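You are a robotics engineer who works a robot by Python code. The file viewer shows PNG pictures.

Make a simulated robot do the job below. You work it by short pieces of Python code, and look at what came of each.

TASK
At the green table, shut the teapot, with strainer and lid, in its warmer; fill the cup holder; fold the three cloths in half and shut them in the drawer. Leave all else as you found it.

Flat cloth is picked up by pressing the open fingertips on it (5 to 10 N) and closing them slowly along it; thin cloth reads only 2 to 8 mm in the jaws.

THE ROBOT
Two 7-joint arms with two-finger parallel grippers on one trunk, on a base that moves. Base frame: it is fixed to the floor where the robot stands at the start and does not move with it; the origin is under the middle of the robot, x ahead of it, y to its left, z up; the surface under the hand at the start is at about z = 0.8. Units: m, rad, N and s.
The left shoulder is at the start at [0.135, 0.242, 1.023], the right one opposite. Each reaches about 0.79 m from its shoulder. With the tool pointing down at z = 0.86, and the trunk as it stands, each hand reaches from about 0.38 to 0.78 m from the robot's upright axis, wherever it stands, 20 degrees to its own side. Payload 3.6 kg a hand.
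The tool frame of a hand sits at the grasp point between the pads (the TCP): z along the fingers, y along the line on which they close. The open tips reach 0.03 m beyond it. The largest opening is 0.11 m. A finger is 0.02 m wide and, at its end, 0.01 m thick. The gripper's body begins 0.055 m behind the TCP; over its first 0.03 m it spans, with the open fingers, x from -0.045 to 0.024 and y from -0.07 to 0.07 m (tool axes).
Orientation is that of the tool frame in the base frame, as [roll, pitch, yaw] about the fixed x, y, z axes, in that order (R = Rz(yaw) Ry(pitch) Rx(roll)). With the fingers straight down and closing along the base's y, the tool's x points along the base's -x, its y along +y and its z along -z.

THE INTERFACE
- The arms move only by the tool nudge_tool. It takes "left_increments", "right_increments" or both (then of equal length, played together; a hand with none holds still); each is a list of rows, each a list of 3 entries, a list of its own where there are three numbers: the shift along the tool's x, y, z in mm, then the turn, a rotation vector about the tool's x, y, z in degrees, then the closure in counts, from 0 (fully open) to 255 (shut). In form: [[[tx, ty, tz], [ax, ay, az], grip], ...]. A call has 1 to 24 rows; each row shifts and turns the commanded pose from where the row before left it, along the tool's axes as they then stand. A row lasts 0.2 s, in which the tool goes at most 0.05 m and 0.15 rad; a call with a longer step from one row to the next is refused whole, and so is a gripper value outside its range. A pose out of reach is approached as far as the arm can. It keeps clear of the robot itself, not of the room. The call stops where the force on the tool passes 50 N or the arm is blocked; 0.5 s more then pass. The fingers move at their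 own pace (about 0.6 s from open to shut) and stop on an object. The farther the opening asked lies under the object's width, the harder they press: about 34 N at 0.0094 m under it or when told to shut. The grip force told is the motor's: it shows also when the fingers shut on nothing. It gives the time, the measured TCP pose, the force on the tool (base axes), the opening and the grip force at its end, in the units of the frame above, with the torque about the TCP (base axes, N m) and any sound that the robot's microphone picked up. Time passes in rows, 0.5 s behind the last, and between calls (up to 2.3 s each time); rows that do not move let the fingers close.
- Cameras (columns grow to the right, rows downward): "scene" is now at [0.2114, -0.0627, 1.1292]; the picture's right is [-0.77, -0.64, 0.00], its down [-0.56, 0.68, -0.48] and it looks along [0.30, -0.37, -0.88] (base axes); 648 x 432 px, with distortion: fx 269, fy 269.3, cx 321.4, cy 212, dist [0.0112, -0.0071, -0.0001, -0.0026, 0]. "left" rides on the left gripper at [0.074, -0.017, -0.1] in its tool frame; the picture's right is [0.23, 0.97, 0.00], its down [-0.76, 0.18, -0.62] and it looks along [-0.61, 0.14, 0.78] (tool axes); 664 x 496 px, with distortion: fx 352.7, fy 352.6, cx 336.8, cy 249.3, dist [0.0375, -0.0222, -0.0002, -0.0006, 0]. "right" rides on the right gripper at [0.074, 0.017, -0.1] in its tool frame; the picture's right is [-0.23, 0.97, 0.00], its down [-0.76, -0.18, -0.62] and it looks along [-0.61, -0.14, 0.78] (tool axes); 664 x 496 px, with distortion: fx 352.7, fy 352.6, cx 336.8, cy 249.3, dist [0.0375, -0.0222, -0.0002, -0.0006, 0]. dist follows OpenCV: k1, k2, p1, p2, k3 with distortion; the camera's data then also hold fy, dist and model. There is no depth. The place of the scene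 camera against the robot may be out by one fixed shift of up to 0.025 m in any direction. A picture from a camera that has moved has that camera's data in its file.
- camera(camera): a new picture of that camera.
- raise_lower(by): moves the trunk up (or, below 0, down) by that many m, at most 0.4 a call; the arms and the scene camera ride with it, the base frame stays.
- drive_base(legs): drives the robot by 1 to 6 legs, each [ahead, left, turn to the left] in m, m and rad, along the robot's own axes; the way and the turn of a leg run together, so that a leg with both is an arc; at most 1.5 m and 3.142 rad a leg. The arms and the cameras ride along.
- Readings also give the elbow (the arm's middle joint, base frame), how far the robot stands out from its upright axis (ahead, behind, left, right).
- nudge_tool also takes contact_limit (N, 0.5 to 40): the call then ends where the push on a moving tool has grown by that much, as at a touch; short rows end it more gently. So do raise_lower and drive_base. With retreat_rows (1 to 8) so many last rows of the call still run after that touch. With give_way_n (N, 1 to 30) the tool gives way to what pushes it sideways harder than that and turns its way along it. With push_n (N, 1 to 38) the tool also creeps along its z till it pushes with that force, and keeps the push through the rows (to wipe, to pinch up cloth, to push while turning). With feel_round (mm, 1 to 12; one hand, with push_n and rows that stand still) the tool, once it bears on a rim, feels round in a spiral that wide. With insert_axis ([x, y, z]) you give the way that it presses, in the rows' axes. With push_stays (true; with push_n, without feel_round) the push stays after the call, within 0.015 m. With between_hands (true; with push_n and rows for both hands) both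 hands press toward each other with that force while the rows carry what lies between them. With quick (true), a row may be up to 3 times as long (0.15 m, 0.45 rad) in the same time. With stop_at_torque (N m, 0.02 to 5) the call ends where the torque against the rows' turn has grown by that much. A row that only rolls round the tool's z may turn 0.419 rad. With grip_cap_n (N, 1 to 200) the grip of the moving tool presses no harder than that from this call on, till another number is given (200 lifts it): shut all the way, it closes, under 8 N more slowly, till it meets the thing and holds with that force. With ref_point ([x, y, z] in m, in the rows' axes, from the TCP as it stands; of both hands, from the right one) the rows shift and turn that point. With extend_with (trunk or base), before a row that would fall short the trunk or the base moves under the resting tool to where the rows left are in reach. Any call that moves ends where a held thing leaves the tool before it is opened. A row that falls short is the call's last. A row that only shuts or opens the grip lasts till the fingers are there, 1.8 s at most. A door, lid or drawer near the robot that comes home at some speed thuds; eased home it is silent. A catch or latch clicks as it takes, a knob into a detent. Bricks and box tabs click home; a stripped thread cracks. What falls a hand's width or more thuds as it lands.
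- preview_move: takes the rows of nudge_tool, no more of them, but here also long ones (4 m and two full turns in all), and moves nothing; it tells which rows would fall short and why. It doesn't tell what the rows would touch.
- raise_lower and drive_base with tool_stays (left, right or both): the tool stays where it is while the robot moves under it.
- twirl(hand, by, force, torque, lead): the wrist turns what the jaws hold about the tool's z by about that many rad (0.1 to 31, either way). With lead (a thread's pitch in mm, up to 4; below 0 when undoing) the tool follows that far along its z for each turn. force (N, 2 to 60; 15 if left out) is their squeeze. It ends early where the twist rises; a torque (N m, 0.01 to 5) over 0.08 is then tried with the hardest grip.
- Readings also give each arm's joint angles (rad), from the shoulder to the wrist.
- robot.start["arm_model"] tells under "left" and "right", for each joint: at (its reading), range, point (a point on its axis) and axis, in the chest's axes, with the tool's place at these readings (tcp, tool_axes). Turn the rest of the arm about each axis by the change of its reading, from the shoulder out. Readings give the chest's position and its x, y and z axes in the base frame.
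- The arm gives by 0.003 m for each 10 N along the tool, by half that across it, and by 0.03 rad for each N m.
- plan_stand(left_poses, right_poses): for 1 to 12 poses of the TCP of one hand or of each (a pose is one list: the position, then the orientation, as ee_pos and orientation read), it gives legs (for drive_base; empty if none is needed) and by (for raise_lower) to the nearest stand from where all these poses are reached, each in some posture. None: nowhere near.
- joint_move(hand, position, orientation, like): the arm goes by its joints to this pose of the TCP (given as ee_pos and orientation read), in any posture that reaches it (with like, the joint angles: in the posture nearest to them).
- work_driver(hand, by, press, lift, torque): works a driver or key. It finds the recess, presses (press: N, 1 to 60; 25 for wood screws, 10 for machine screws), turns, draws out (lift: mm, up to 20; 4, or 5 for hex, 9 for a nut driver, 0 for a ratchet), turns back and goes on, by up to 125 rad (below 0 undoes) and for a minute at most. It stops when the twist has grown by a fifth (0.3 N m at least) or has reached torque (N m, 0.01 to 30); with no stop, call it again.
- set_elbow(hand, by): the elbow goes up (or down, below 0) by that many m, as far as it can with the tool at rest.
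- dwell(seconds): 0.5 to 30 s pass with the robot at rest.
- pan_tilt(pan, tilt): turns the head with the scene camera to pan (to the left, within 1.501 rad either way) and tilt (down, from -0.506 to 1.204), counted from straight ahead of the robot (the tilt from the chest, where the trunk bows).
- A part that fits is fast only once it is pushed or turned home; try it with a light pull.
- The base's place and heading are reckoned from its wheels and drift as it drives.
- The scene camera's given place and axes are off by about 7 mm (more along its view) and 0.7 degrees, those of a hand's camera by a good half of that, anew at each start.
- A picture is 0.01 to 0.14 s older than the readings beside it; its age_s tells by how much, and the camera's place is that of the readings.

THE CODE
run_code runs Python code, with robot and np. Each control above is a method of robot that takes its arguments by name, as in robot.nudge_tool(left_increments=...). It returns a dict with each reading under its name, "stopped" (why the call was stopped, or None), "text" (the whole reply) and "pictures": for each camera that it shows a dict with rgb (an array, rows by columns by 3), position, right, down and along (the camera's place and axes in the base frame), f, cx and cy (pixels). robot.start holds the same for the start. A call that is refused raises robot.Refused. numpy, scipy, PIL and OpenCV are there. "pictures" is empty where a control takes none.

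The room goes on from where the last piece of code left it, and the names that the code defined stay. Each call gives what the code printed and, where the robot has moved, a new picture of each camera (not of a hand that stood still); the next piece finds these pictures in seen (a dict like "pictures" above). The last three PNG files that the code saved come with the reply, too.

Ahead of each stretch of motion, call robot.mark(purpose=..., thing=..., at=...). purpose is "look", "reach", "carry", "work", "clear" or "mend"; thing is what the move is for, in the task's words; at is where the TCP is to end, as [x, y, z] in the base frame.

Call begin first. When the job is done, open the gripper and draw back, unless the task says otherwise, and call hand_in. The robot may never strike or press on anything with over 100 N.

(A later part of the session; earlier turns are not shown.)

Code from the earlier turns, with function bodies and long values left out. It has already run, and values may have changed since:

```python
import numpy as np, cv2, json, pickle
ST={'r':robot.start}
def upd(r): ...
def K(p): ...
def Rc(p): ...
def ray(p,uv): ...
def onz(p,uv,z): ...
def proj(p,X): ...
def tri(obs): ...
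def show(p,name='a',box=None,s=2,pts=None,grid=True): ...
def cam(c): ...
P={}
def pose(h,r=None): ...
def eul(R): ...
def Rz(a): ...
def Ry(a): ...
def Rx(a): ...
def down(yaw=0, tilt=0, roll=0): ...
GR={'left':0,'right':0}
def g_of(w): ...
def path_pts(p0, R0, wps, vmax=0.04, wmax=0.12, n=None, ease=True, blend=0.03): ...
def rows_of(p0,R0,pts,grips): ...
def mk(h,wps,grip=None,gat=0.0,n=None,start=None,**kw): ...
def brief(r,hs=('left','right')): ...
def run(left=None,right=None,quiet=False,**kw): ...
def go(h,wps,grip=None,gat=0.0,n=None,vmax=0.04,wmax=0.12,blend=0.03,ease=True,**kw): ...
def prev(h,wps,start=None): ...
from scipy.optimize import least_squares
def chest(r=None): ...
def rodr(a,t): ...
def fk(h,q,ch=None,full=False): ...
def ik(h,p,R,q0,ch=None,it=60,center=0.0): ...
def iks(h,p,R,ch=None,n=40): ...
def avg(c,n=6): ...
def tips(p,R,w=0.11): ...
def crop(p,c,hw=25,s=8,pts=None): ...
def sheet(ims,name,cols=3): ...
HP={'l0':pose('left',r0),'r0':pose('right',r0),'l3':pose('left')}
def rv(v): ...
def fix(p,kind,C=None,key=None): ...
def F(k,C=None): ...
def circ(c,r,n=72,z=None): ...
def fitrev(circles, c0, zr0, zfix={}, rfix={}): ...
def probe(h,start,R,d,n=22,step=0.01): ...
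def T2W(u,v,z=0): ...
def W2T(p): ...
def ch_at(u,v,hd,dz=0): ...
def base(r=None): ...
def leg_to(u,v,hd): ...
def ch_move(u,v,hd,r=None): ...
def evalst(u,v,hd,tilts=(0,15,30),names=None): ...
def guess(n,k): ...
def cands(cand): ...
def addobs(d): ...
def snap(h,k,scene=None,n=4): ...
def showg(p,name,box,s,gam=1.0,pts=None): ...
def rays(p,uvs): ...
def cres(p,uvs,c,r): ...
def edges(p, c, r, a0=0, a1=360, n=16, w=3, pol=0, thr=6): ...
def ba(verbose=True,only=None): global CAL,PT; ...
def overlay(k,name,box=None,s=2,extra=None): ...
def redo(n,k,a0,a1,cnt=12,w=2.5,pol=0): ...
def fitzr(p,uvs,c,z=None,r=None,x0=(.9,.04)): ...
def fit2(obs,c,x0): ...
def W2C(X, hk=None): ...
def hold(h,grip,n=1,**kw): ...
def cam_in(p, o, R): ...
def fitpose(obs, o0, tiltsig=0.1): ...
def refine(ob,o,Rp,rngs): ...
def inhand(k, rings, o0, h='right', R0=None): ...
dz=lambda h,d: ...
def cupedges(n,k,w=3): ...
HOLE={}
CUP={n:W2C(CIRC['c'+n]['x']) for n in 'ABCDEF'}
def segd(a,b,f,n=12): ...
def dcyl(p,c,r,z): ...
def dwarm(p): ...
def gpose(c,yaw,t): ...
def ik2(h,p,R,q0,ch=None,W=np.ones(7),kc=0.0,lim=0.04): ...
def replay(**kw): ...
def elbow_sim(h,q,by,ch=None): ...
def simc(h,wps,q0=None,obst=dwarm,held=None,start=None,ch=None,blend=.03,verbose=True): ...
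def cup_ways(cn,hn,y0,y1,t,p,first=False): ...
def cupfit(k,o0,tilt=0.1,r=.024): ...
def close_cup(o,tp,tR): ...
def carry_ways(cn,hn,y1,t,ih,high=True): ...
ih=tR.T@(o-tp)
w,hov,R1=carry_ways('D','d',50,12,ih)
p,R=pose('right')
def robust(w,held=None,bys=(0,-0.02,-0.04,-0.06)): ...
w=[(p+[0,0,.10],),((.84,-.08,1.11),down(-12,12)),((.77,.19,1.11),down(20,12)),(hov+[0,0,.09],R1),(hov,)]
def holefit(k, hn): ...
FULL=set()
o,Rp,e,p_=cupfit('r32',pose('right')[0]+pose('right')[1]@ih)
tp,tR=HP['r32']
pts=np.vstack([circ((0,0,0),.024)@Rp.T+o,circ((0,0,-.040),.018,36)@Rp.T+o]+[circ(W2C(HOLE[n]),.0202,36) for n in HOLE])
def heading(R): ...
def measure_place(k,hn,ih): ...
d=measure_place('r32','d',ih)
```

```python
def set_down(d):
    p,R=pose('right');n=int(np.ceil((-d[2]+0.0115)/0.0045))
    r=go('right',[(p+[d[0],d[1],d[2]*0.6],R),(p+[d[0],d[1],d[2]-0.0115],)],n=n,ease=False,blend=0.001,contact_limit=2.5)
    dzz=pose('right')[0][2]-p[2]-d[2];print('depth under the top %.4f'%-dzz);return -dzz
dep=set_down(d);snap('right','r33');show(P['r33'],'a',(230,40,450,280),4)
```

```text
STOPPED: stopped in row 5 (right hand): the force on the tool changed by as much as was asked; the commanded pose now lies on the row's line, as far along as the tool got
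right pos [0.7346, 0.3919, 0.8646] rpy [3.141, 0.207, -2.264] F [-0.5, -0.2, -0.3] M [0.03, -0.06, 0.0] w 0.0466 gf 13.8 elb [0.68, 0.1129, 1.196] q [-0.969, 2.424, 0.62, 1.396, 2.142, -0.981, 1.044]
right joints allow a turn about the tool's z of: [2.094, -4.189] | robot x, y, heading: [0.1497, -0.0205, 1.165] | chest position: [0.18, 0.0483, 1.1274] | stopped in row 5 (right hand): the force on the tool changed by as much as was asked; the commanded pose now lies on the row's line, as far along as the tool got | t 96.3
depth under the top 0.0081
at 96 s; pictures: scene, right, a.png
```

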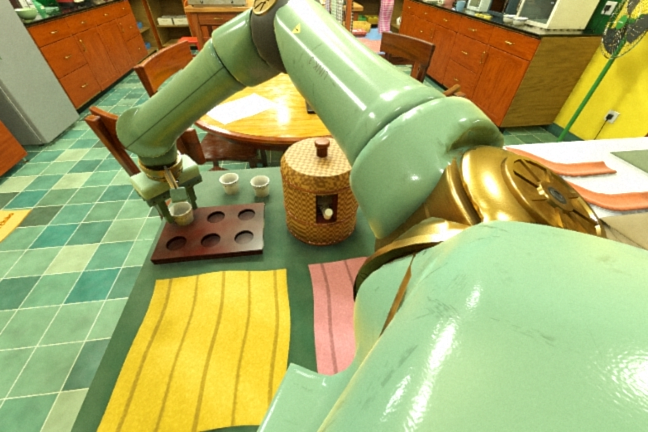

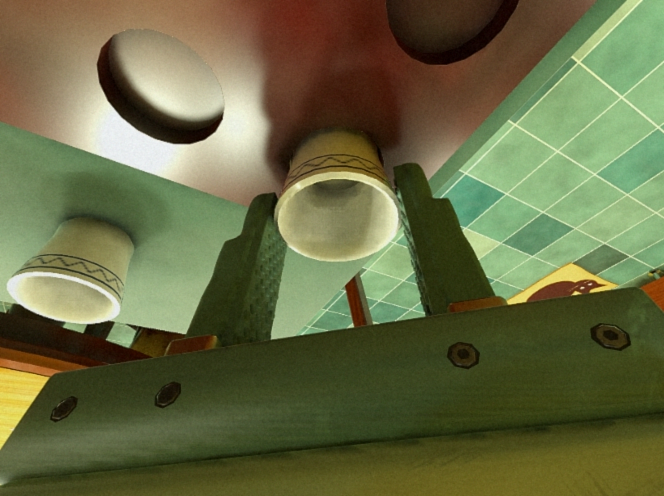

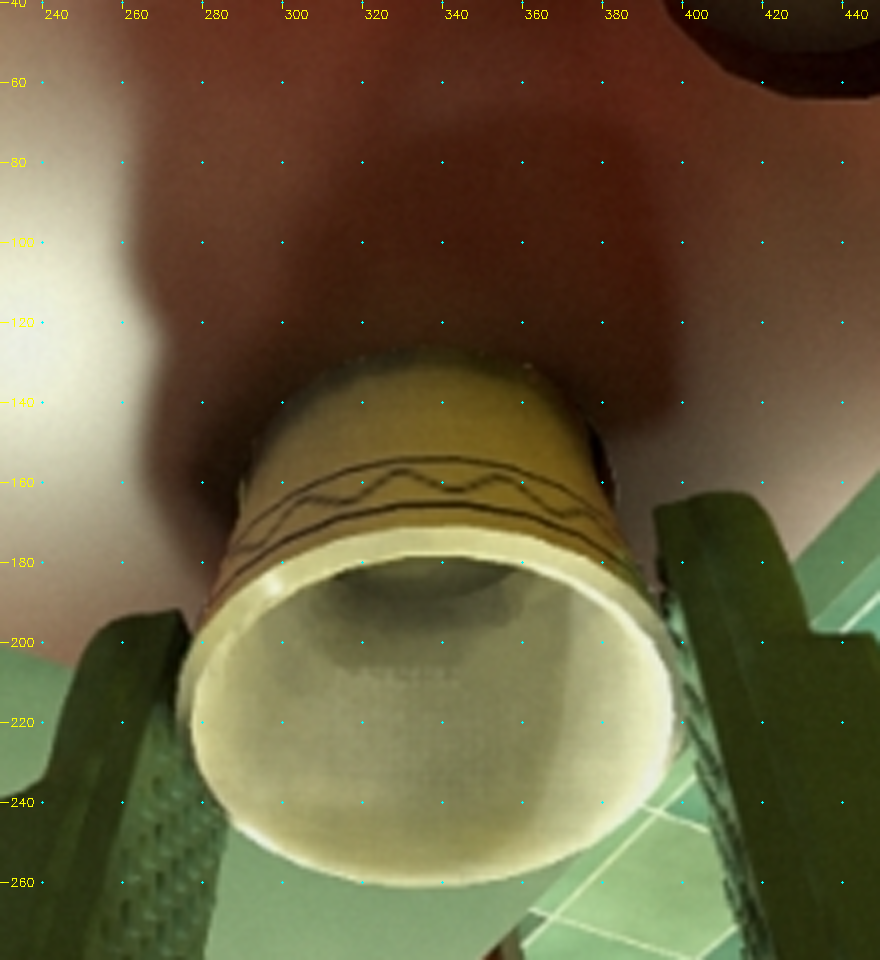

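```python
NP={'n':40}
def key(): NP['n']+=1;return 'r%d'%NP['n']
def release(hn):
    p,R=pose('right');robot.mark(purpose='clear',thing='cup',at=[float(v) for v in p+[0,0,.05]])
    run(right=[[[0,0,0],[0,0,0],g_of(0.058)],[[0,0,0],[0,0,0],g_of(0.068)]],quiet=True);FULL.add(hn)
def reach_cup(cn,y0,t,w,off=(0,0,0)):
    g0,R0=gpose(CUP[cn]+np.array(off),y0,t);w=w(g0,R0)
    robot.mark(purpose='reach',thing='cup',at=[float(v) for v in g0])
    go('right',w,grip=g_of(0.068),vmax=0.045 if cn in 'ABCD' else 0.03,blend=0.025)
    k=key();snap('right',k);o,Rp,e,p_=cupfit(k,CUP[cn],0.01);tp,tR=HP[k];d=tR.T@(o-tp);print('cup',o,'vs',CUP[cn],'e',e,'in hand',d)
    show(p_,'b',(220,80,460,290),3,proj(p_,circ((0,0,0),.024)@Rp.T+o))
    ok=e<0.8 and abs(d[0])<.008 and abs(d[1])<.007 and abs(d[2]-.016)<.006
    if ok:
        close_cup(o,tp,tR);tp,tR=pose('right');ih=tR.T@(o-tp);ih[1]=-0.0004;return ih
def carry(cn,hn,w,y1,t,ih):
    R1=down(y1,t);hov=W2C(HOLE[hn])+np.array([-.0008,.0008,0.0415+0.011])-R1@ih;w=w(pose('right')[0],hov,R1)
    robot.mark(purpose='carry',thing='cup',at=[float(v) for v in hov-[0,0,.019]])
    go('right',w,vmax=0.045 if cn in 'ABCD' else 0.028,blend=0.035 if cn in 'ABCD' else 0.02)
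    k=key();snap('right',k);return measure_place(k,hn,ih)
p,R=pose('right')
wF=lambda g0,R0:[(p+[0,0,.045],),(g0+[0,0,.055],R0),(g0,)]
g0,R0=gpose(CUP['F'],30,12);q=simc('right',wF(g0,R0))
wl=lambda p,hov,R1:[(p+[0,0,.06],),(hov+[0,0,.035],R1),(hov,)]
release('d');ih=reach_cup('F',30,12,wF)
if ih is not None: d=carry('F','e',wl,48,12,ih)
```

```text
err 0.0000 m 0.13 jump 0.05 arm 0.075 hand 0.095 held 9.000 [-1.03  2.27  0.58  1.12  2.27 -1.04  0.99] elb [0.702 0.074 1.171]
right pos [0.8644, 0.3182, 0.8569] rpy [-3.14, 0.215, -2.62] F [-0.4, -0.6, -0.1] M [0.08, -0.05, 0.01] w 0.0686 gf 0.0 elb [0.702, 0.0729, 1.1739] q [-1.009, 2.272, 0.552, 1.134, 2.271, -1.023, 0.997]
right joints allow a turn about the tool's z of: [2.269, -4.014] | robot x, y, heading: [0.1497, -0.0205, 1.165] | chest position: [0.1802, 0.0483, 1.1275] | t 99.9
cup [0.8672 0.3215 0.8416] vs [0.8679 0.3207 0.8413] e 0.16139302090366053 in hand [-0.0007  0.0015  0.0158]
right pos [0.8644, 0.3194, 0.8577] rpy [-3.138, 0.215, -2.62] F [-0.4, -0.9, 0.4] M [0.06, -0.07, 0.01] w 0.0461 gf 9.1 elb [0.701, 0.074, 1.174] q [-1.012, 2.278, 0.553, 1.127, 2.276, -1.028, 0.995]
right joints allow a turn about the tool's z of: [2.269, -4.014] | robot x, y, heading: [0.1497, -0.0205, 1.165] | chest position: [0.1801, 0.0483, 1.1275] | t 100.8
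right pos [0.7436, 0.3226, 0.8858] rpy [3.14, 0.213, -2.308] F [0.0, -0.4, 0.2] M [0.04, 0.01, 0.01] w 0.0461 gf 8.2 elb [0.7, 0.0431, 1.2182] q [-0.752, 2.227, 0.494, 1.665, 2.007, -1.004, 1.164]
right joints allow a turn about the tool's z of: [2.094, -4.189] | robot x, y, heading: [0.1497, -0.0205, 1.165] | chest position: [0.1802, 0.0484, 1.127] | t 103.2
tilt [ 0.0013 -0.0081] foot [0.7471 0.3258 0.8284] hole [0.747  0.3259 0.8177] shift [-0.0009  0.0017  0.001 ] d [-0.0001  0.     -0.0107] [('a', 48), ('b', 16), ('e', 16), ('f', 47)] inl 0.9384615384615385
at 103 s; pictures: scene, right, b.png, a.png
```

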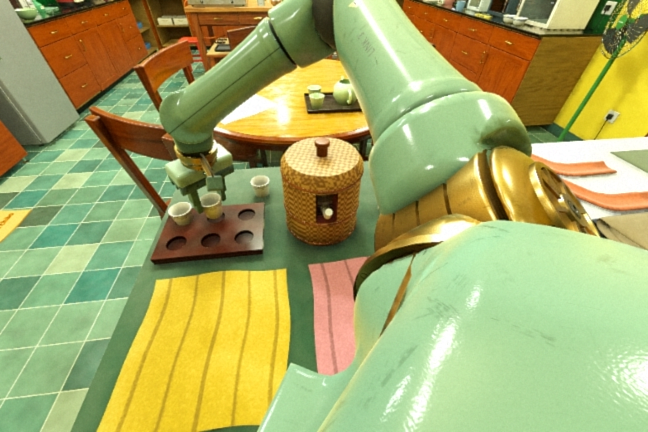

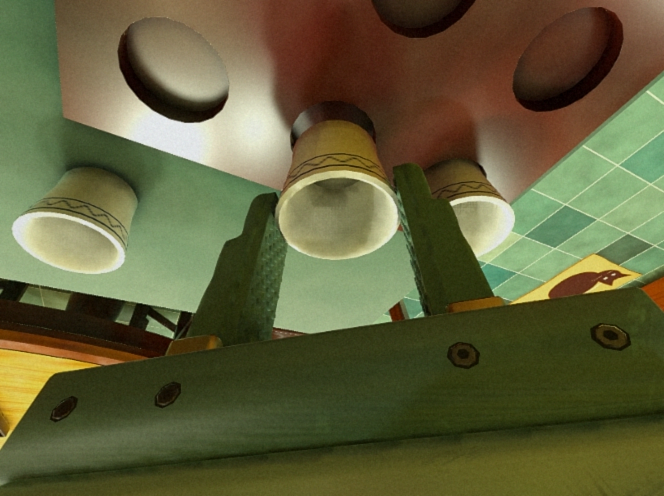

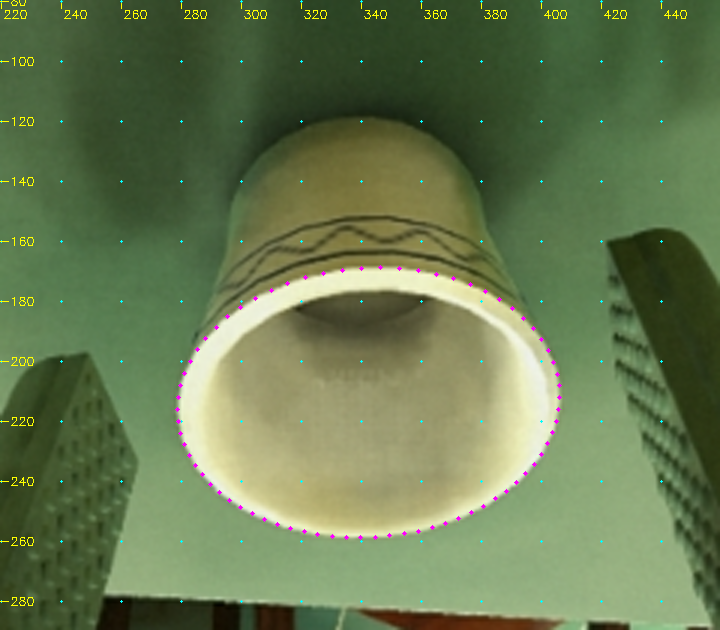

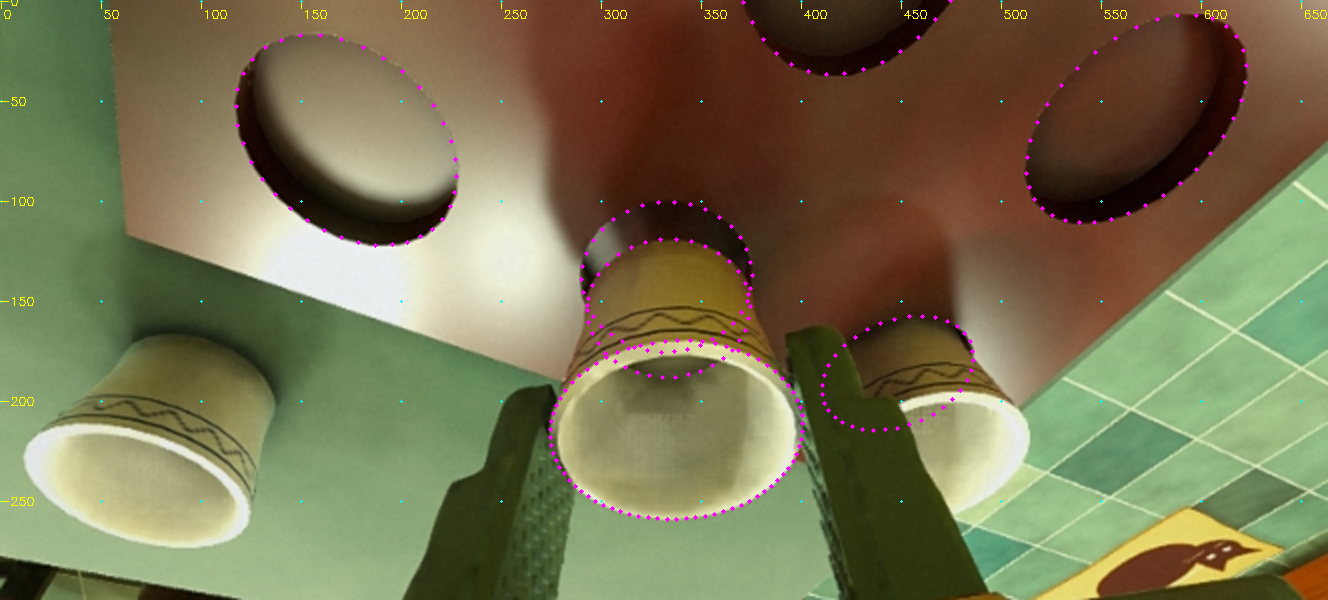

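```python
dep=set_down(d)
p,R=pose('right')
for y0,y1,t in[(10,45,8),(10,53,8),(5,50,3),(15,50,12)]:
    g0,R0=gpose(CUP['E'],y0,t);g1,R1=gpose(W2C(HOLE['f'])+[0,0,.034],y1,t);print(y0,y1,t)
    q=simc('right',[(p+[0,0,.045],),(g0+[0,0,.055],R0),(g0,)]);simc('right',[(g0+[0,0,.06],),(g1+[0,0,.055],R1),(g1,)],q)
```

```text
STOPPED: stopped in row 5 (right hand): the force on the tool changed by as much as was asked; the commanded pose now lies on the row's line, as far along as the tool got
right pos [0.7439, 0.3225, 0.8659] rpy [3.14, 0.213, -2.308] F [-0.3, -0.6, -0.2] M [0.08, -0.04, 0.02] w 0.0461 gf 8.6 elb [0.701, 0.0489, 1.209] q [-0.803, 2.238, 0.492, 1.653, 1.969, -0.949, 1.164]
right joints allow a turn about the tool's z of: [2.094, -4.189] | robot x, y, heading: [0.1497, -0.0205, 1.165] | chest position: [0.1801, 0.0484, 1.127] | stopped in row 5 (right hand): the force on the tool changed by as much as was asked; the commanded pose now lies on the row's line, as far along as the tool got | t 105.0
depth under the top 0.0092
10 45 8
 err 0.0002 m 0.34 jump 0.06 arm 0.042 hand 0.033 held 9.000 [-0.79  2.12  0.35  1.37  2.22 -1.06  1.38] elb [0.712 0.015 1.194]
 err 0.0002 m 0.43 jump 0.07 arm 0.029 hand 0.021 held 9.000 [-0.65  2.05  0.37  1.77  1.97 -1.06  1.16] elb [ 0.712 -0.012  1.204]
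10 53 8
 err 0.0002 m 0.34 jump 0.06 arm 0.042 hand 0.033 held 9.000 [-0.79  2.12  0.35  1.37  2.22 -1.06  1.38] elb [0.712 0.015 1.194]
 err 0.0002 m 0.43 jump 0.06 arm 0.027 hand 0.019 held 9.000 [-0.65  2.03  0.4   1.76  1.98 -1.07  1.  ] elb [ 0.714 -0.018  1.199]
5 50 3
 err 0.0002 m 0.31 jump 0.06 arm 0.051 hand 0.039 held 9.000 [-0.84  2.14  0.39  1.26  2.39 -1.15  1.35] elb [0.711 0.025 1.188]
 err 0.0002 m 0.37 jump 0.06 arm 0.037 hand 0.028 held 9.000 [-0.71  2.07  0.44  1.68  2.12 -1.15  0.99] elb [ 0.712 -0.002  1.2  ]
15 50 12
 err 0.0000 m 0.34 jump 0.06 arm 0.034 hand 0.029 held 9.000 [-0.75  2.1   0.33  1.45  2.06 -1.01  1.39] elb [0.713 0.005 1.196]
 err 0.0002 m 0.47 jump 0.07 arm 0.021 hand 0.017 held 9.000 [-0.61  2.01  0.35  1.83  1.85 -1.01  1.13] elb [ 0.714 -0.027  1.2  ]
at 105 s; pictures: scene, right
```

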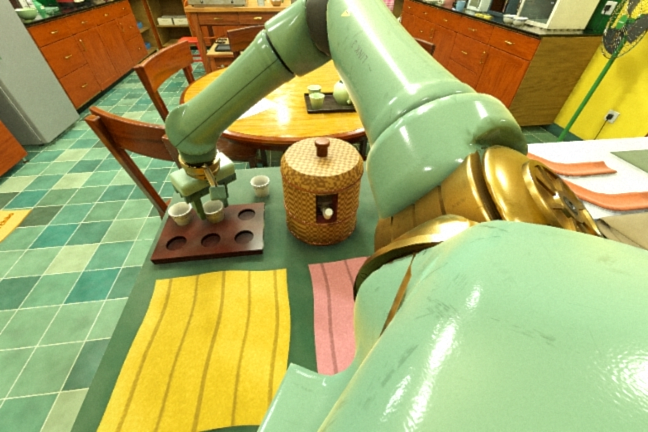

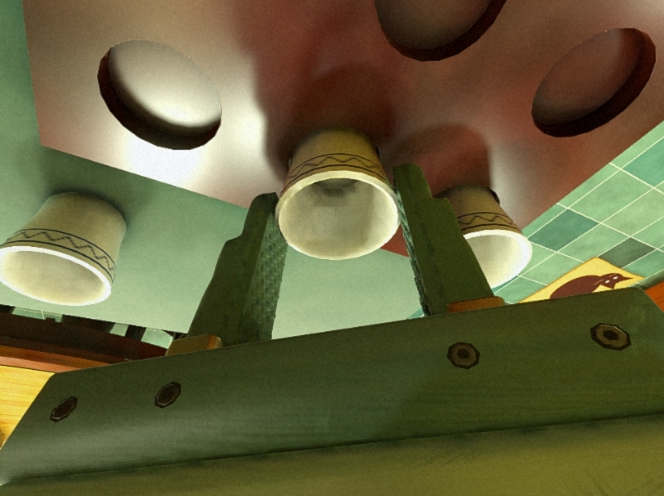

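```python
wE=lambda g0,R0:[(p+[0,0,.045],),(g0+[0,0,.055],R0),(g0,)]
release('e');ih=reach_cup('E',10,0,wE)
if ih is not None: d=carry('E','f',wl,50,0,ih)
```

```text
right pos [0.8593, 0.2392, 0.8564] rpy [-3.14, -0.005, -2.965] F [-0.4, -0.4, 0.0] M [0.06, -0.07, 0.01] w 0.068 gf 0.0 elb [0.7119, 0.0311, 1.1831] q [-0.887, 2.152, 0.415, 1.194, 2.498, -1.21, 1.203]
right joints allow a turn about the tool's z of: [1.92, -4.363] | robot x, y, heading: [0.1497, -0.0205, 1.165] | chest position: [0.1803, 0.0484, 1.127] | t 108.8
cup [0.8586 0.2393 0.8414] vs [0.8588 0.2386 0.8412] e 0.15393382358078672 in hand [0.0006 0.0003 0.015 ]
right pos [0.8592, 0.2389, 0.8565] rpy [-3.14, -0.005, -2.965] F [-0.2, 0.0, 0.2] M [0.01, -0.04, 0.0] w 0.0461 gf 9.9 elb [0.712, 0.0299, 1.1829] q [-0.885, 2.15, 0.415, 1.194, 2.498, -1.21, 1.204]
right joints allow a turn about the tool's z of: [1.92, -4.363] | robot x, y, heading: [0.1497, -0.0205, 1.165] | chest position: [0.1803, 0.0485, 1.127] | t 110.2
right pos [0.7565, 0.2571, 0.8841] rpy [-3.138, 0.0, -2.267] F [-0.4, 0.0, -0.2] M [0.01, -0.07, 0.0] w 0.0461 gf 10.1 elb [0.71, 0.0039, 1.208] q [-0.688, 2.1, 0.452, 1.646, 2.238, -1.246, 0.972]
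right joints allow a turn about the tool's z of: [2.618, -4.014] | robot x, y, heading: [0.1497, -0.0205, 1.165] | chest position: [0.1803, 0.0483, 1.1268] | t 113.0
tilt [-0.0021 -0.0131] foot [0.7563 0.2567 0.8279] hole [0.7566 0.2562 0.8173] shift [-0.0014  0.0015  0.0006] d [ 0.0004 -0.0005 -0.0106] [('a', 24), ('b', 47), ('c', 24), ('f', 12)] inl 1.0
at 113 s; pictures: scene, right, b.png, a.png
```

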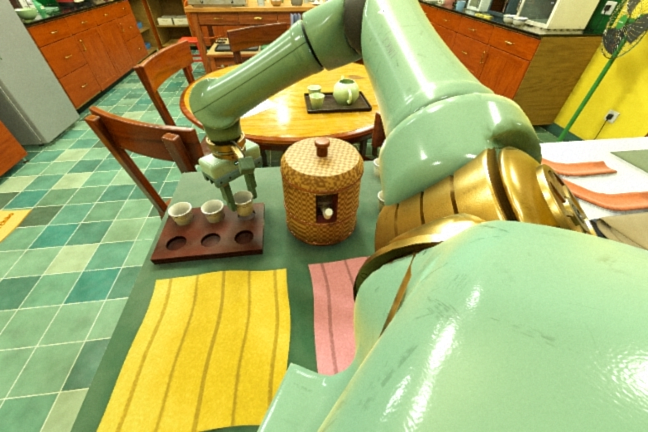

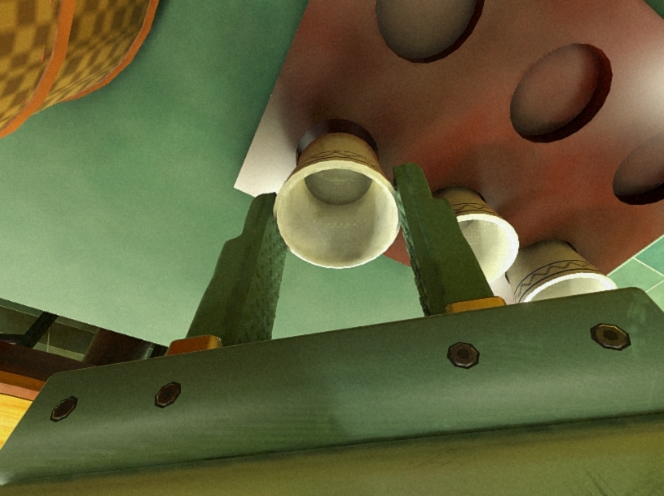

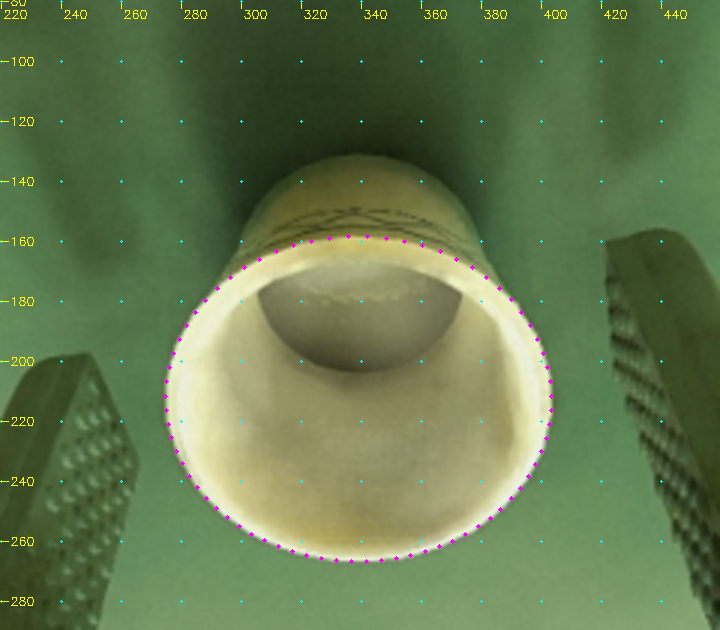

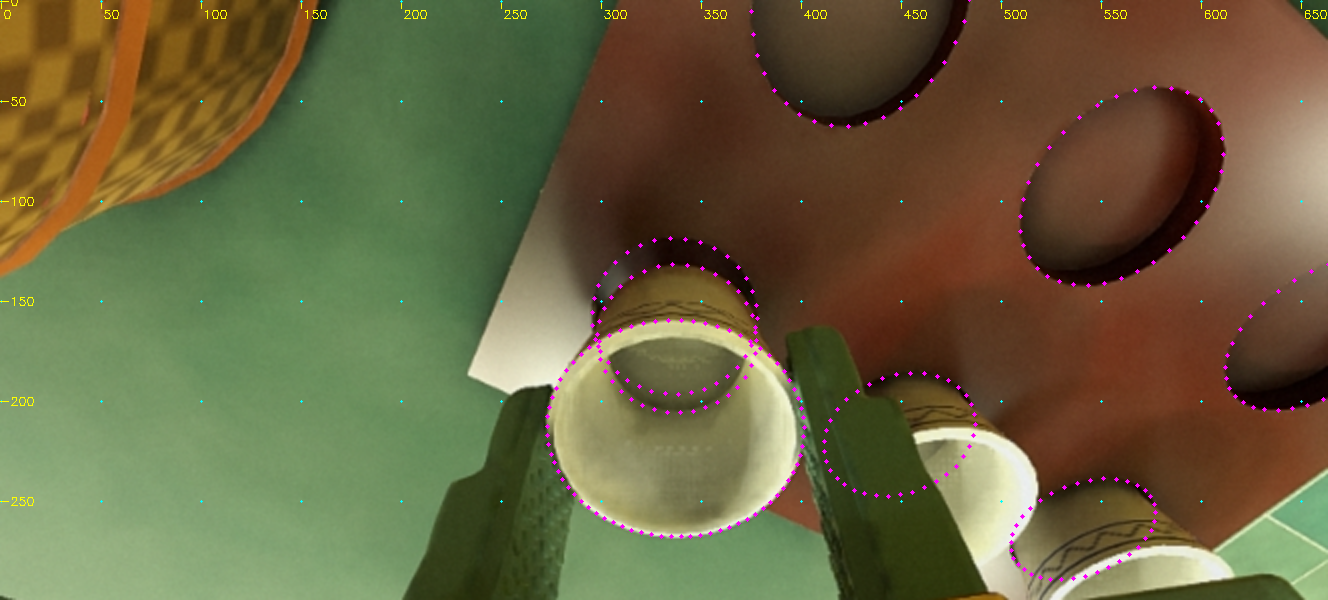

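```python
dep=set_down(d)
p,R=pose('right')
def wC(g0,R0): return [(p+[0,0,.10],),((.80,.20,1.07),down(25,5)),((.87,0.0,1.07),down(0,8)),(g0+[0,0,.09],R0),(g0,)]
def wC2(p,hov,R1): return [(p+[0,0,.12],),((.84,-.03,1.11),down(-5,8)),((.76,.19,1.11),down(22,8)),(hov+[0,0,.09],R1),(hov,)]
g0,R0=gpose(CUP['C'],-8,8);g1,R1=gpose(W2C(HOLE['a'])+[0,0,.053],53,8)
for by in(0,-.03):
    q=np.array(ST['r']['right_joint angles']);q=elbow_sim('right',q,by) if by else q
    q=simc('right',wC(g0,R0),q);simc('right',wC2(g0,g1,R1),q,held=np.array([0,0,.016]))
```

```text
STOPPED: stopped in row 5 (right hand): the force on the tool changed by as much as was asked; the commanded pose now lies on the row's line, as far along as the tool got
right pos [0.7568, 0.256, 0.8644] rpy [-3.138, 0.0, -2.269] F [0.1, -0.4, -0.3] M [0.06, 0.01, 0.01] w 0.0461 gf 10.2 elb [0.7109, 0.01, 1.2002] q [-0.745, 2.105, 0.454, 1.634, 2.208, -1.189, 0.955]
right joints allow a turn about the tool's z of: [2.618, -4.014] | robot x, y, heading: [0.1497, -0.0205, 1.165] | chest position: [0.1801, 0.0482, 1.1268] | stopped in row 5 (right hand): the force on the tool changed by as much as was asked; the commanded pose now lies on the row's line, as far along as the tool got | t 114.8
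depth under the top 0.0091
 err 0.0000 m 0.35 jump 0.12 arm 0.043 hand 0.031 held 9.000 [ 1.06  1.83 -1.44  1.22  2.19 -1.18  0.99] elb [ 0.679 -0.185  1.161]
 err 0.0000 m 0.09 jump 0.08 arm 0.109 hand 0.062 held 0.029 [-0.84  2.48  0.58  1.6   2.18 -1.01  1.18] elb [0.667 0.116 1.228]
 err 0.0001 m 0.05 jump 0.50 arm 0.043 hand 0.031 held 9.000 [-0.22  1.06  0.95  1.22  1.59 -2.07  1.23] elb [ 0.655 -0.176  0.995]
 err 0.0431 m 0.05 jump 1.22 arm 0.091 hand 0.062 held 0.029 [-1.05  2.32  0.95  1.6   2.02 -1.29  1.33] elb [0.693 0.093 1.177]
at 115 s; pictures: scene, right
```

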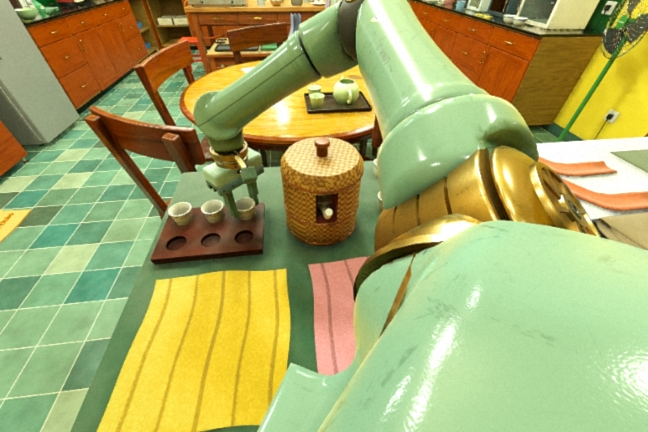

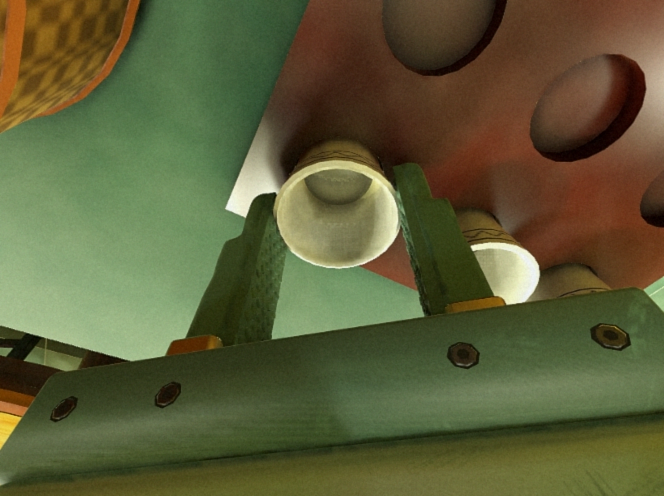

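```python
def wC(g0,R0): return [(p+[0,0,.13],),((.775,.19,1.09),down(25,5)),((.83,0.0,1.10),down(0,8)),(g0+[0,0,.10],R0),(g0,)]
robust(wC(g0,R0),None,(0,-.03))
release('f');ih=reach_cup('C',-8,8,wC)
R1=down(53,8);hov=W2C(HOLE['a'])+np.array([-.0008,.0008,0.0525])-R1@ih
robust(wC2(pose('right')[0],hov,R1),ih,(0,-.02,-.04))
```

```text
err 0.0000 m 0.30 jump 0.11 arm 0.043 hand 0.031 held 9.000 [ 1.14  1.83 -1.48  1.22  2.16 -1.21  1.  ] elb [ 0.678 -0.187  1.156]
 err 0.0001 m 0.08 jump 0.69 arm 0.043 hand 0.031 held 9.000 [ 1.62  1.84 -1.75  1.22  2.03 -1.37  1.08] elb [ 0.672 -0.2    1.127]
right pos [0.9529, -0.0904, 0.8566] rpy [-3.138, 0.139, 3.004] F [-0.3, -0.3, 0.3] M [0.05, -0.04, 0.02] w 0.068 gf 0.1 elb [0.679, -0.1861, 1.157] q [1.121, 1.829, -1.468, 1.218, 2.166, -1.204, 1.0]
right joints allow a turn about the tool's z of: [2.094, -4.014] | robot x, y, heading: [0.1497, -0.0205, 1.165] | chest position: [0.1804, 0.0482, 1.1271] | t 120.4
cup [ 0.9564 -0.0923  0.8413] vs [ 0.9548 -0.0911  0.8411] e 0.14998762129638354 in hand [-0.0016 -0.0013  0.0156]
right pos [0.953, -0.0916, 0.857] rpy [-3.138, 0.141, 3.004] F [-0.7, -0.1, 1.4] M [0.06, -0.03, 0.02] w 0.0466 gf 12.0 elb [0.679, -0.1861, 1.157] q [1.121, 1.831, -1.47, 1.216, 2.168, -1.204, 0.997]
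right joints allow a turn about the tool's z of: [2.094, -4.014] | robot x, y, heading: [0.1497, -0.0205, 1.165] | chest position: [0.1801, 0.0481, 1.1271] | t 121.2
 err 0.0000 m 0.10 jump 0.09 arm 0.110 hand 0.063 held 0.030 [-0.86  2.47  0.61  1.61  2.16 -1.04  1.2 ] elb [0.669 0.114 1.224]
 err 0.0000 m 0.17 jump 0.17 arm 0.110 hand 0.063 held 0.030 [-0.94  2.39  0.76  1.61  2.09 -1.15  1.27] elb [0.682 0.104 1.203]
 err 0.0001 m 0.08 jump 0.49 arm 0.110 hand 0.063 held 0.030 [-0.99  2.36  0.84  1.61  2.05 -1.22  1.3 ] elb [0.687 0.099 1.192]
at 121 s; pictures: scene, right, b.png
```

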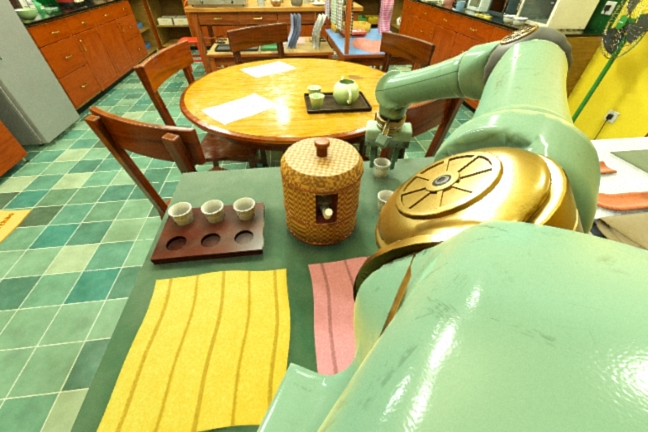

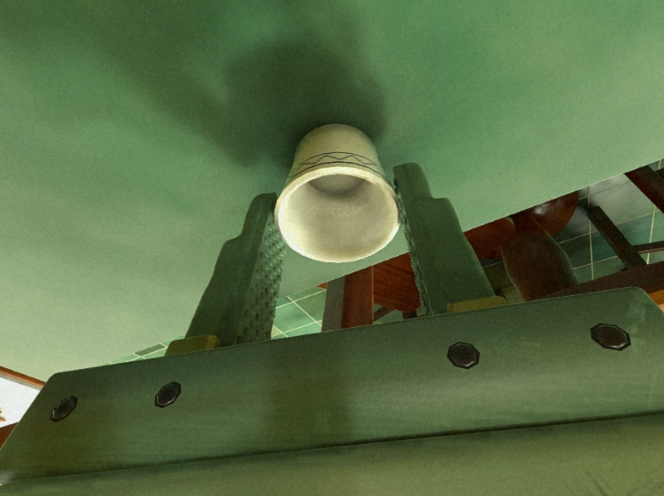

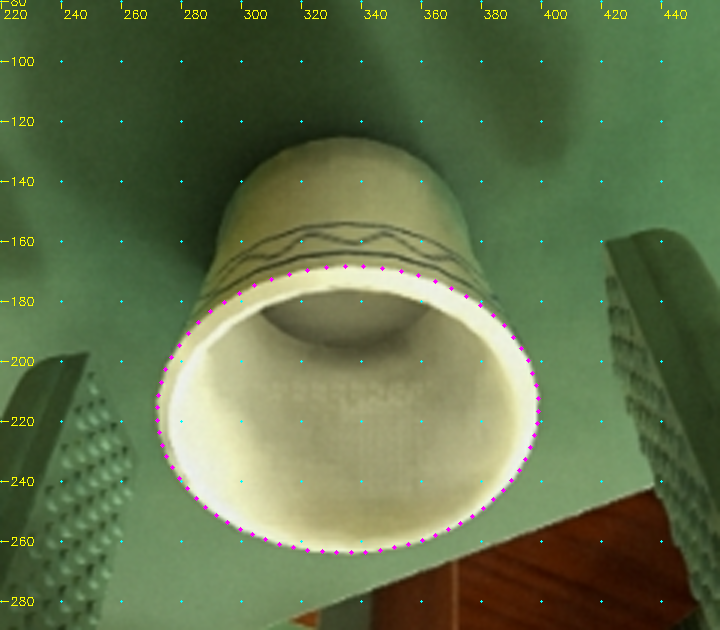

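```python
d=carry('C','a',wC2,53,8,ih)
if np.hypot(d[0],d[1])<0.004 and -0.015<d[2]<-0.006:
    dep=set_down(d)
    p,R=pose('right')
    def wB(g0,R0): return [(p+[0,0,.08],),((.73,.22,1.08),down(32,3)),((.795,-.07,1.08),down(-6,0)),(g0+[0,0,.14],R0),(g0,)]
    def wB2(p,hov,R1): return [(p+[0,0,.19],),((.785,-.05,1.11),down(-5,0)),((.735,.19,1.11),down(28,0)),(hov+[0,0,.10],R1),(hov,)]
    g0,R0=gpose(CUP['B'],-8,0);g1,R1=gpose(W2C(HOLE['b'])+[0,0,.053],53,0)
    for by in(0,-.03):
        q=np.array(ST['r']['right_joint angles']);q=elbow_sim('right',q,by) if by else q
        q=simc('right',wB(g0,R0),q);simc('right',wB2(g0,g1,R1),q,held=np.array([0,0,.016]))
```

```text
STOPPED: stopped in row 5 (right hand): the held thing left the tool; the commanded pose is now the measured one
right pos [0.9352, -0.0821, 0.9954] rpy [3.141, 0.143, 3.012] F [-0.1, -0.2, -0.1] M [0.03, -0.03, 0.01] w 0.0431 gf 0.1 elb [0.6511, -0.213, 1.1998] q [1.103, 2.0, -1.091, 1.358, 2.26, -1.646, 1.216]
right joints allow a turn about the tool's z of: [2.269, -4.363] | robot x, y, heading: [0.1497, -0.0205, 1.165] | chest position: [0.1806, 0.048, 1.1272] | stopped in row 5 (right hand): the held thing left the tool; the commanded pose is now the measured one | t 122.7
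Traceback (most recent call last):
  File "code74", line 6, in measure_place
    fo=least_squares(lambda x:np.r_[cres(pc,E,(x[0],x[1],-.0405),.0185),x/.002],[0,0],x_scale=.002,loss='soft_l1',f_scale=.5).x
       ~~~~~~~~~~~~~^^^^^^^^^^^^^^^^^^^^^^^^^^^^^^^^^^^^^^^^^^^^^^^^^^^^^^^^^^^^^^^^^^^^^^^^^^^^^^^^^^^^^^^^^^^^^^^^^^^^^^^^^
  File "code74", line 6, in <lambda>
    fo=least_squares(lambda x:np.r_[cres(pc,E,(x[0],x[1],-.0405),.0185),x/.002],[0,0],x_scale=.002,loss='soft_l1',f_scale=.5).x
                                    ~~~~^^^^^^^^^^^^^^^^^^^^^^^^^^^^^^^
  File "code31", line 7, in cres
    uvs=np.array(uvs,float).reshape(-1,2);d=rays(p,uvs);o=np.array(p['position']);X=o+d*((c[2]-o[2])/d[:,2])[:,None]
                                            ~~~~^^^^^^^
  File "code31", line 4, in rays
    u=cv2.undistortPoints(np.array(uvs,float).reshape(-1,1,2),K(p),np.array(p['dist'],float))[:,0]
      ~~~~~~~~~~~~~~~~~~~^^^^^^^^^^^^^^^^^^^^^^^^^^^^^^^^^^^^^^^^^^^^^^^^^^^^^^^^^^^^^^^^^^^^
cv2.error: OpenCV(4.12.0) /io/opencv/modules/calib3d/src/undistort.dispatch.cpp:347: error: (-215:Assertion failed) CV_IS_MAT(_src) && CV_IS_MAT(_dst) && (_src->rows == 1 || _src->cols == 1) && (_dst->rows == 1 || _dst->cols == 1) && _src->cols + _src->rows - 1 == _dst->rows + _dst->cols - 1 && (CV_MAT_TYPE(_src->type) == CV_32FC2 || CV_MAT_TYPE(_src->type) == CV_64FC2) && (CV_MAT_TYPE(_dst->type) == CV_32FC2 || CV_MAT_TYPE(_dst->type) == CV_64FC2) in function 'cvUndistortPointsInternal'
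at 123 s; pictures: scene, right
```

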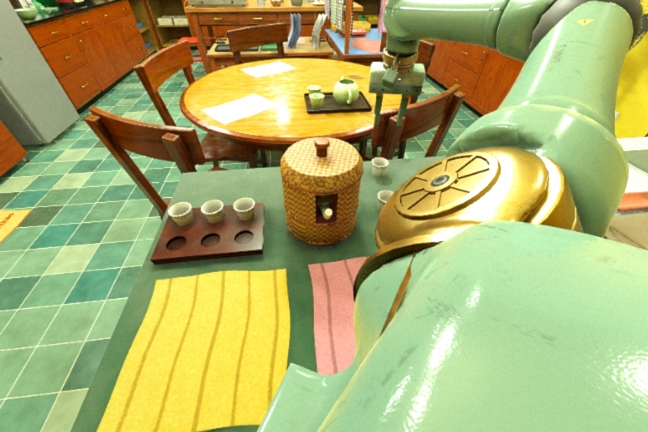

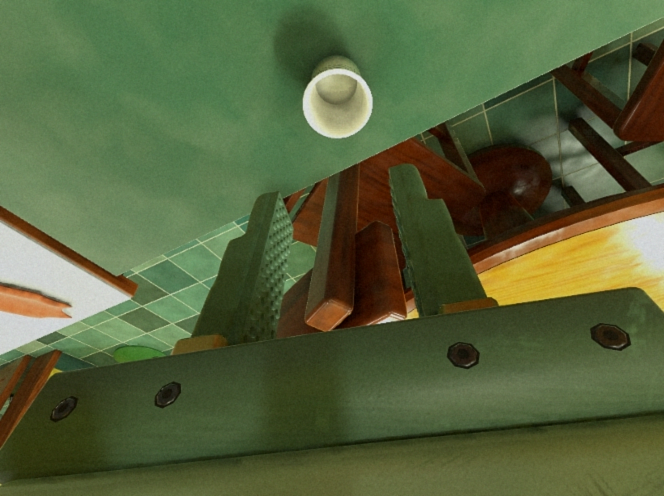

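```python
print(ST['r']['text'][-600:])
k='r%d'%NP['n'];pk=fix(P[k],'r');o0=onz(pk,(337.5,103),0.8413);o,Rp,e,p_=cupfit(k,o0,0.05);print(o0,o,Rp[:,2],e,CUP['C'])
show(p_,'a',(280,40,400,160),7,proj(p_,circ((0,0,0),.024)@Rp.T+o))
```

```text
h: 0.0431
right_grasp_force: 0.1
right_joint angles: [1.103, 2.0, -1.091, 1.358, 2.26, -1.646, 1.216]
right_elbow: [0.6511, -0.213, 1.1998]
right joints allow a turn about the tool's z of: [2.269, -4.363]
trunk travel left (down, up): [-0.24, 0.523]
robot x, y, heading: [0.1497, -0.0205, 1.165]
stands out: [0.61, 0.31, 0.58, 0.78]
chest position: [0.1806, 0.048, 1.1272]
chest axes: [[0.3837, 0.9001, -0.2066], [-0.9199, 0.3923, 0.0005], [0.0815, 0.1898, 0.9784]]
head pan, tilt: [-1.148, 0.75]
stopped in row 5 (right hand): the held thing left the tool; the commanded pose is now the measured one
[ 0.9562 -0.0856  0.8413] [ 0.9579 -0.0864  0.8411] [-0.0028 -0.0027  1.    ] 0.11689624159478781 [ 0.9548 -0.0911  0.8411]
at 123 s; pictures: a.png
```

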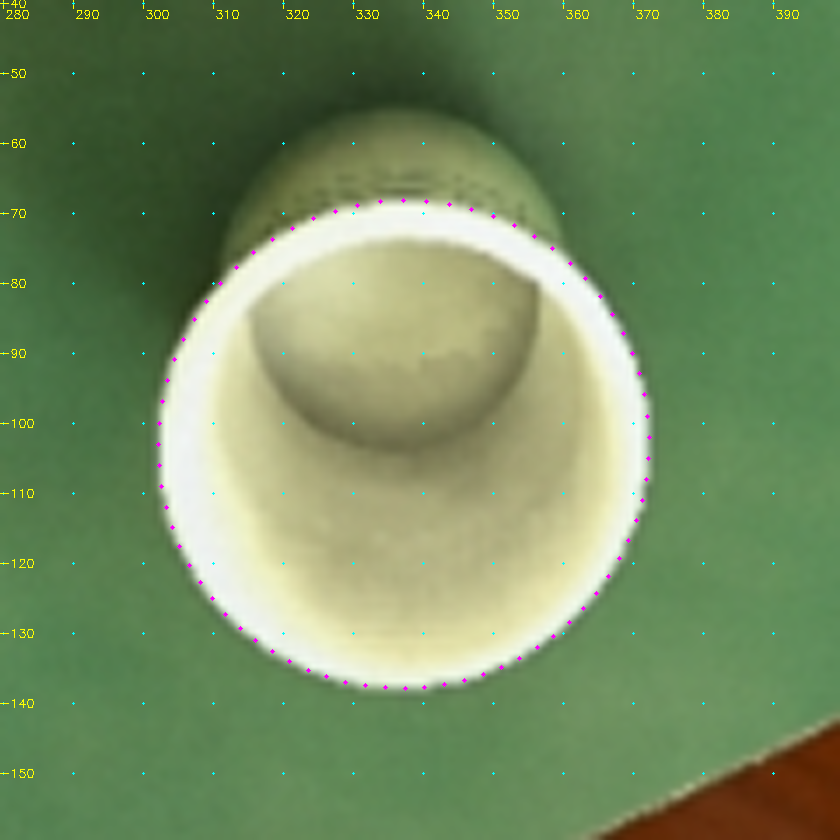

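```python
CUP['C']=np.array([0.9579,-0.0864,0.8411])
DEEP=0.012
def gpose(c,yaw,t): R=down(yaw,t);return np.array(c)+[0,0,-0.002]-R@[0,0,DEEP],R
def close_cup(o,tp,tR):
    d=tR.T@(o-tp);sh=[float((d[0]+0.0002)*1000),float(d[1]*1000),0.]
    if np.hypot(sh[0],sh[1])<1.2: sh=[0.,0.,0.]
    return run(right=[[sh,[0,0,0],g_of(0.058)],[[0,0,0],[0,0,0],g_of(0.040)],[[0,0,0],[0,0,0],g_of(0.040)],[[0,0,0],[0,0,0],g_of(0.040)]])
def reach_cup(cn,y0,t,w,off=(0,0,0),purpose='reach',vmax=None):
    g0,R0=gpose(CUP[cn]+np.array(off),y0,t);w=w(g0,R0)
    robot.mark(purpose=purpose,thing='cup',at=[float(v) for v in g0])
    r=go('right',w,grip=g_of(0.068),vmax=vmax or 0.045,blend=0.025)
    if r['stopped']: return None
    k=key();snap('right',k);o,Rp,e,p_=cupfit(k,CUP[cn],0.01);tp,tR=HP[k];d=tR.T@(o-tp);print('cup',o,'vs',CUP[cn],'e',e,'in hand',d)
    show(p_,'b',(220,80,460,300),3,proj(p_,circ((0,0,0),.024)@Rp.T+o))
    ok=e<0.8 and abs(d[0])<.008 and abs(d[1])<.007 and abs(d[2]-DEEP+.002)<.006
    if ok:
        close_cup(o,tp,tR);tp,tR=pose('right');ih=tR.T@(o-tp);ih[1]=-0.0004;return ih
def carry(cn,hn,w,y1,t,ih):
    R1=down(y1,t);hov=W2C(HOLE[hn])+np.array([-.0010,.0012,0.0415+0.011])-R1@ih;p,R=pose('right');w=w(p,hov,R1)
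    robot.mark(purpose='carry',thing='cup',at=[float(v) for v in hov-[0,0,.019]])
    pre=[[dz('right',[0,0,v]),[0,0,0],GR['right']] for v in(.004,.009)]
    rows=pre+mk('right',w,start=(p+[0,0,.013],R),vmax=0.046,blend=0.035);print('rows',len(rows))
    r=run(right=rows)
    if r['stopped']: return None
    k=key();snap('right',k);return measure_place(k,hn,ih)
ih=reach_cup('C',-8,8,lambda g0,R0:[(g0+[0,0,.06],R0),(g0,)],purpose='mend',vmax=0.03)
R1=down(53,8);hov=W2C(HOLE['a'])+np.array([-.0008,.0008,0.0525])-R1@ih
robust(wC2(pose('right')[0],hov,R1),ih,(0,-.02,-.04));print(len(mk('right',wC2(pose('right')[0],hov,R1),vmax=.046)))
```

```text
right pos [0.9559, -0.0863, 0.8509] rpy [-3.138, 0.141, 3.004] F [-0.1, -0.6, 0.0] M [0.08, -0.03, 0.02] w 0.068 gf 0.0 elb [0.6821, -0.1813, 1.154] q [1.096, 1.806, -1.459, 1.197, 2.168, -1.189, 0.995]
right joints allow a turn about the tool's z of: [2.094, -4.014] | robot x, y, heading: [0.1497, -0.0205, 1.165] | chest position: [0.1803, 0.048, 1.1273] | t 124.4
cup [ 0.9583 -0.0868  0.8412] vs [ 0.9579 -0.0864  0.8411] e 0.14222704460633342 in hand [-0.001  -0.0001  0.0099]
right pos [0.9561, -0.0866, 0.8514] rpy [-3.136, 0.141, 3.004] F [-0.4, 0.3, 1.5] M [0.09, -0.05, 0.01] w 0.0448 gf 16.3 elb [0.6821, -0.1813, 1.154] q [1.098, 1.806, -1.457, 1.194, 2.169, -1.192, 0.993]
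right joints allow a turn about the tool's z of: [2.094, -4.014] | robot x, y, heading: [0.1497, -0.0205, 1.165] | chest position: [0.18, 0.0481, 1.1273] | t 126.1
 err 0.0000 m 0.10 jump 0.09 arm 0.108 hand 0.061 held 0.034 [-0.88  2.47  0.61  1.6   2.15 -1.03  1.2 ] elb [0.669 0.117 1.221]
 err 0.0001 m 0.18 jump 0.19 arm 0.108 hand 0.061 held 0.034 [-0.96  2.39  0.77  1.6   2.07 -1.15  1.27] elb [0.683 0.105 1.198]
 err 0.0001 m 0.04 jump 0.58 arm 0.108 hand 0.061 held 0.034 [-1.01  2.36  0.85  1.6   2.04 -1.21  1.3 ] elb [0.687 0.101 1.188]
22
at 126 s; pictures: scene, right, b.png
```

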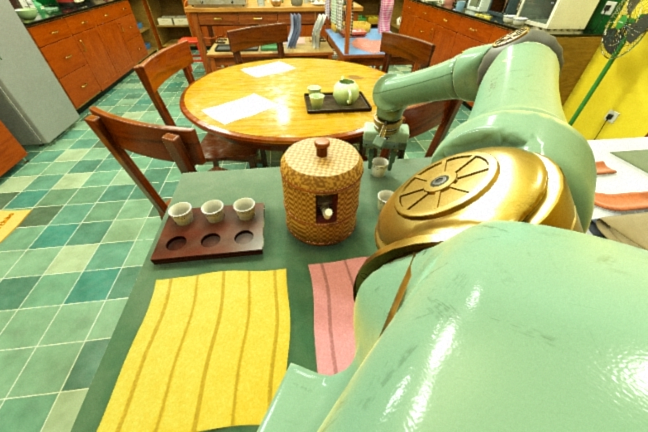

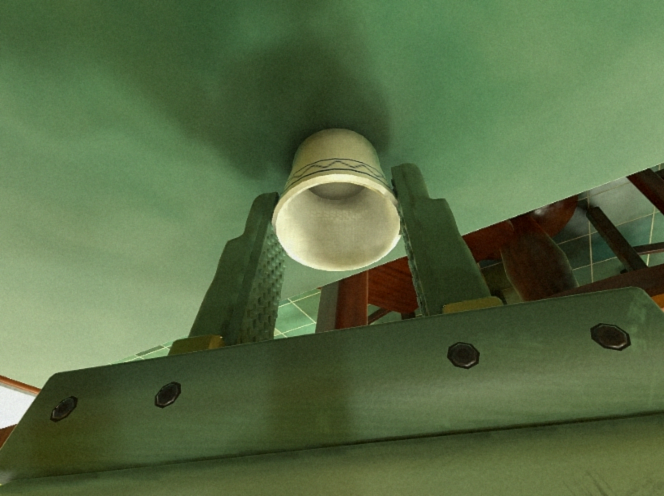

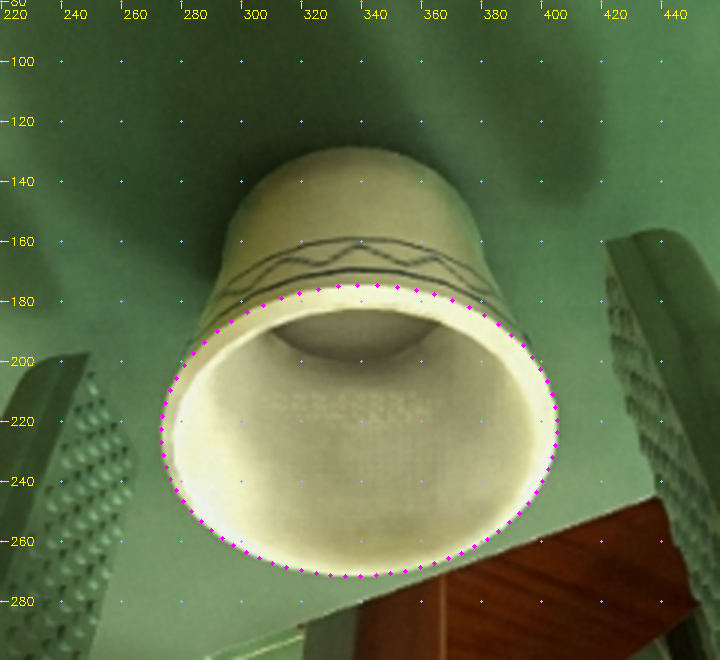

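```python
r=hold('right',g_of(0.035),1)
k=key();snap('right',k);tp,tR=HP[k];o,Rp,e,p_=cupfit(k,tp+tR@ih,0.05);print(o,Rp[:,2],e,tR.T@(o-tp))
if r['right_grip_width']>0.043 and abs(Rp[2,2])>0.997:
    d=carry('C','a',wC2,53,8,ih)
```

```text
right pos [0.9561, -0.0867, 0.8514] rpy [-3.138, 0.141, 3.004] F [-0.7, 1.0, 3.4] M [0.08, -0.06, 0.01] w 0.0445 gf 33.0 elb [0.6822, -0.18, 1.1542] q [1.098, 1.806, -1.459, 1.192, 2.173, -1.19, 0.99]
right joints allow a turn about the tool's z of: [2.094, -4.014] | robot x, y, heading: [0.1497, -0.0205, 1.165] | chest position: [0.1798, 0.0481, 1.1273] | t 126.7
[ 0.9587 -0.0876  0.841 ] [-0.0109 -0.0113  0.9999] 0.5554825759530141 [-0.0012 -0.0005  0.0107]
rows 24
right pos [0.6647, 0.3837, 0.8805] rpy [3.141, 0.142, -2.215] F [-0.1, -0.3, 0.0] M [0.04, -0.03, 0.01] w 0.0445 gf 32.7 elb [0.6759, 0.1109, 1.2121] q [-0.913, 2.431, 0.681, 1.593, 2.112, -1.084, 1.229]
right joints allow a turn about the tool's z of: [1.92, -4.363] | robot x, y, heading: [0.1497, -0.0205, 1.165] | chest position: [0.1799, 0.0483, 1.128] | t 132.5
tilt [ 0.0017 -0.015 ] foot [0.6662 0.3852 0.8288] hole [0.6649 0.385  0.8183] shift [-0.0014  0.002   0.0016] d [-0.0013 -0.0002 -0.0105] [('a', 21), ('b', 48), ('c', 4)] inl 0.9342105263157895
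at 133 s; pictures: scene, right, a.png
```

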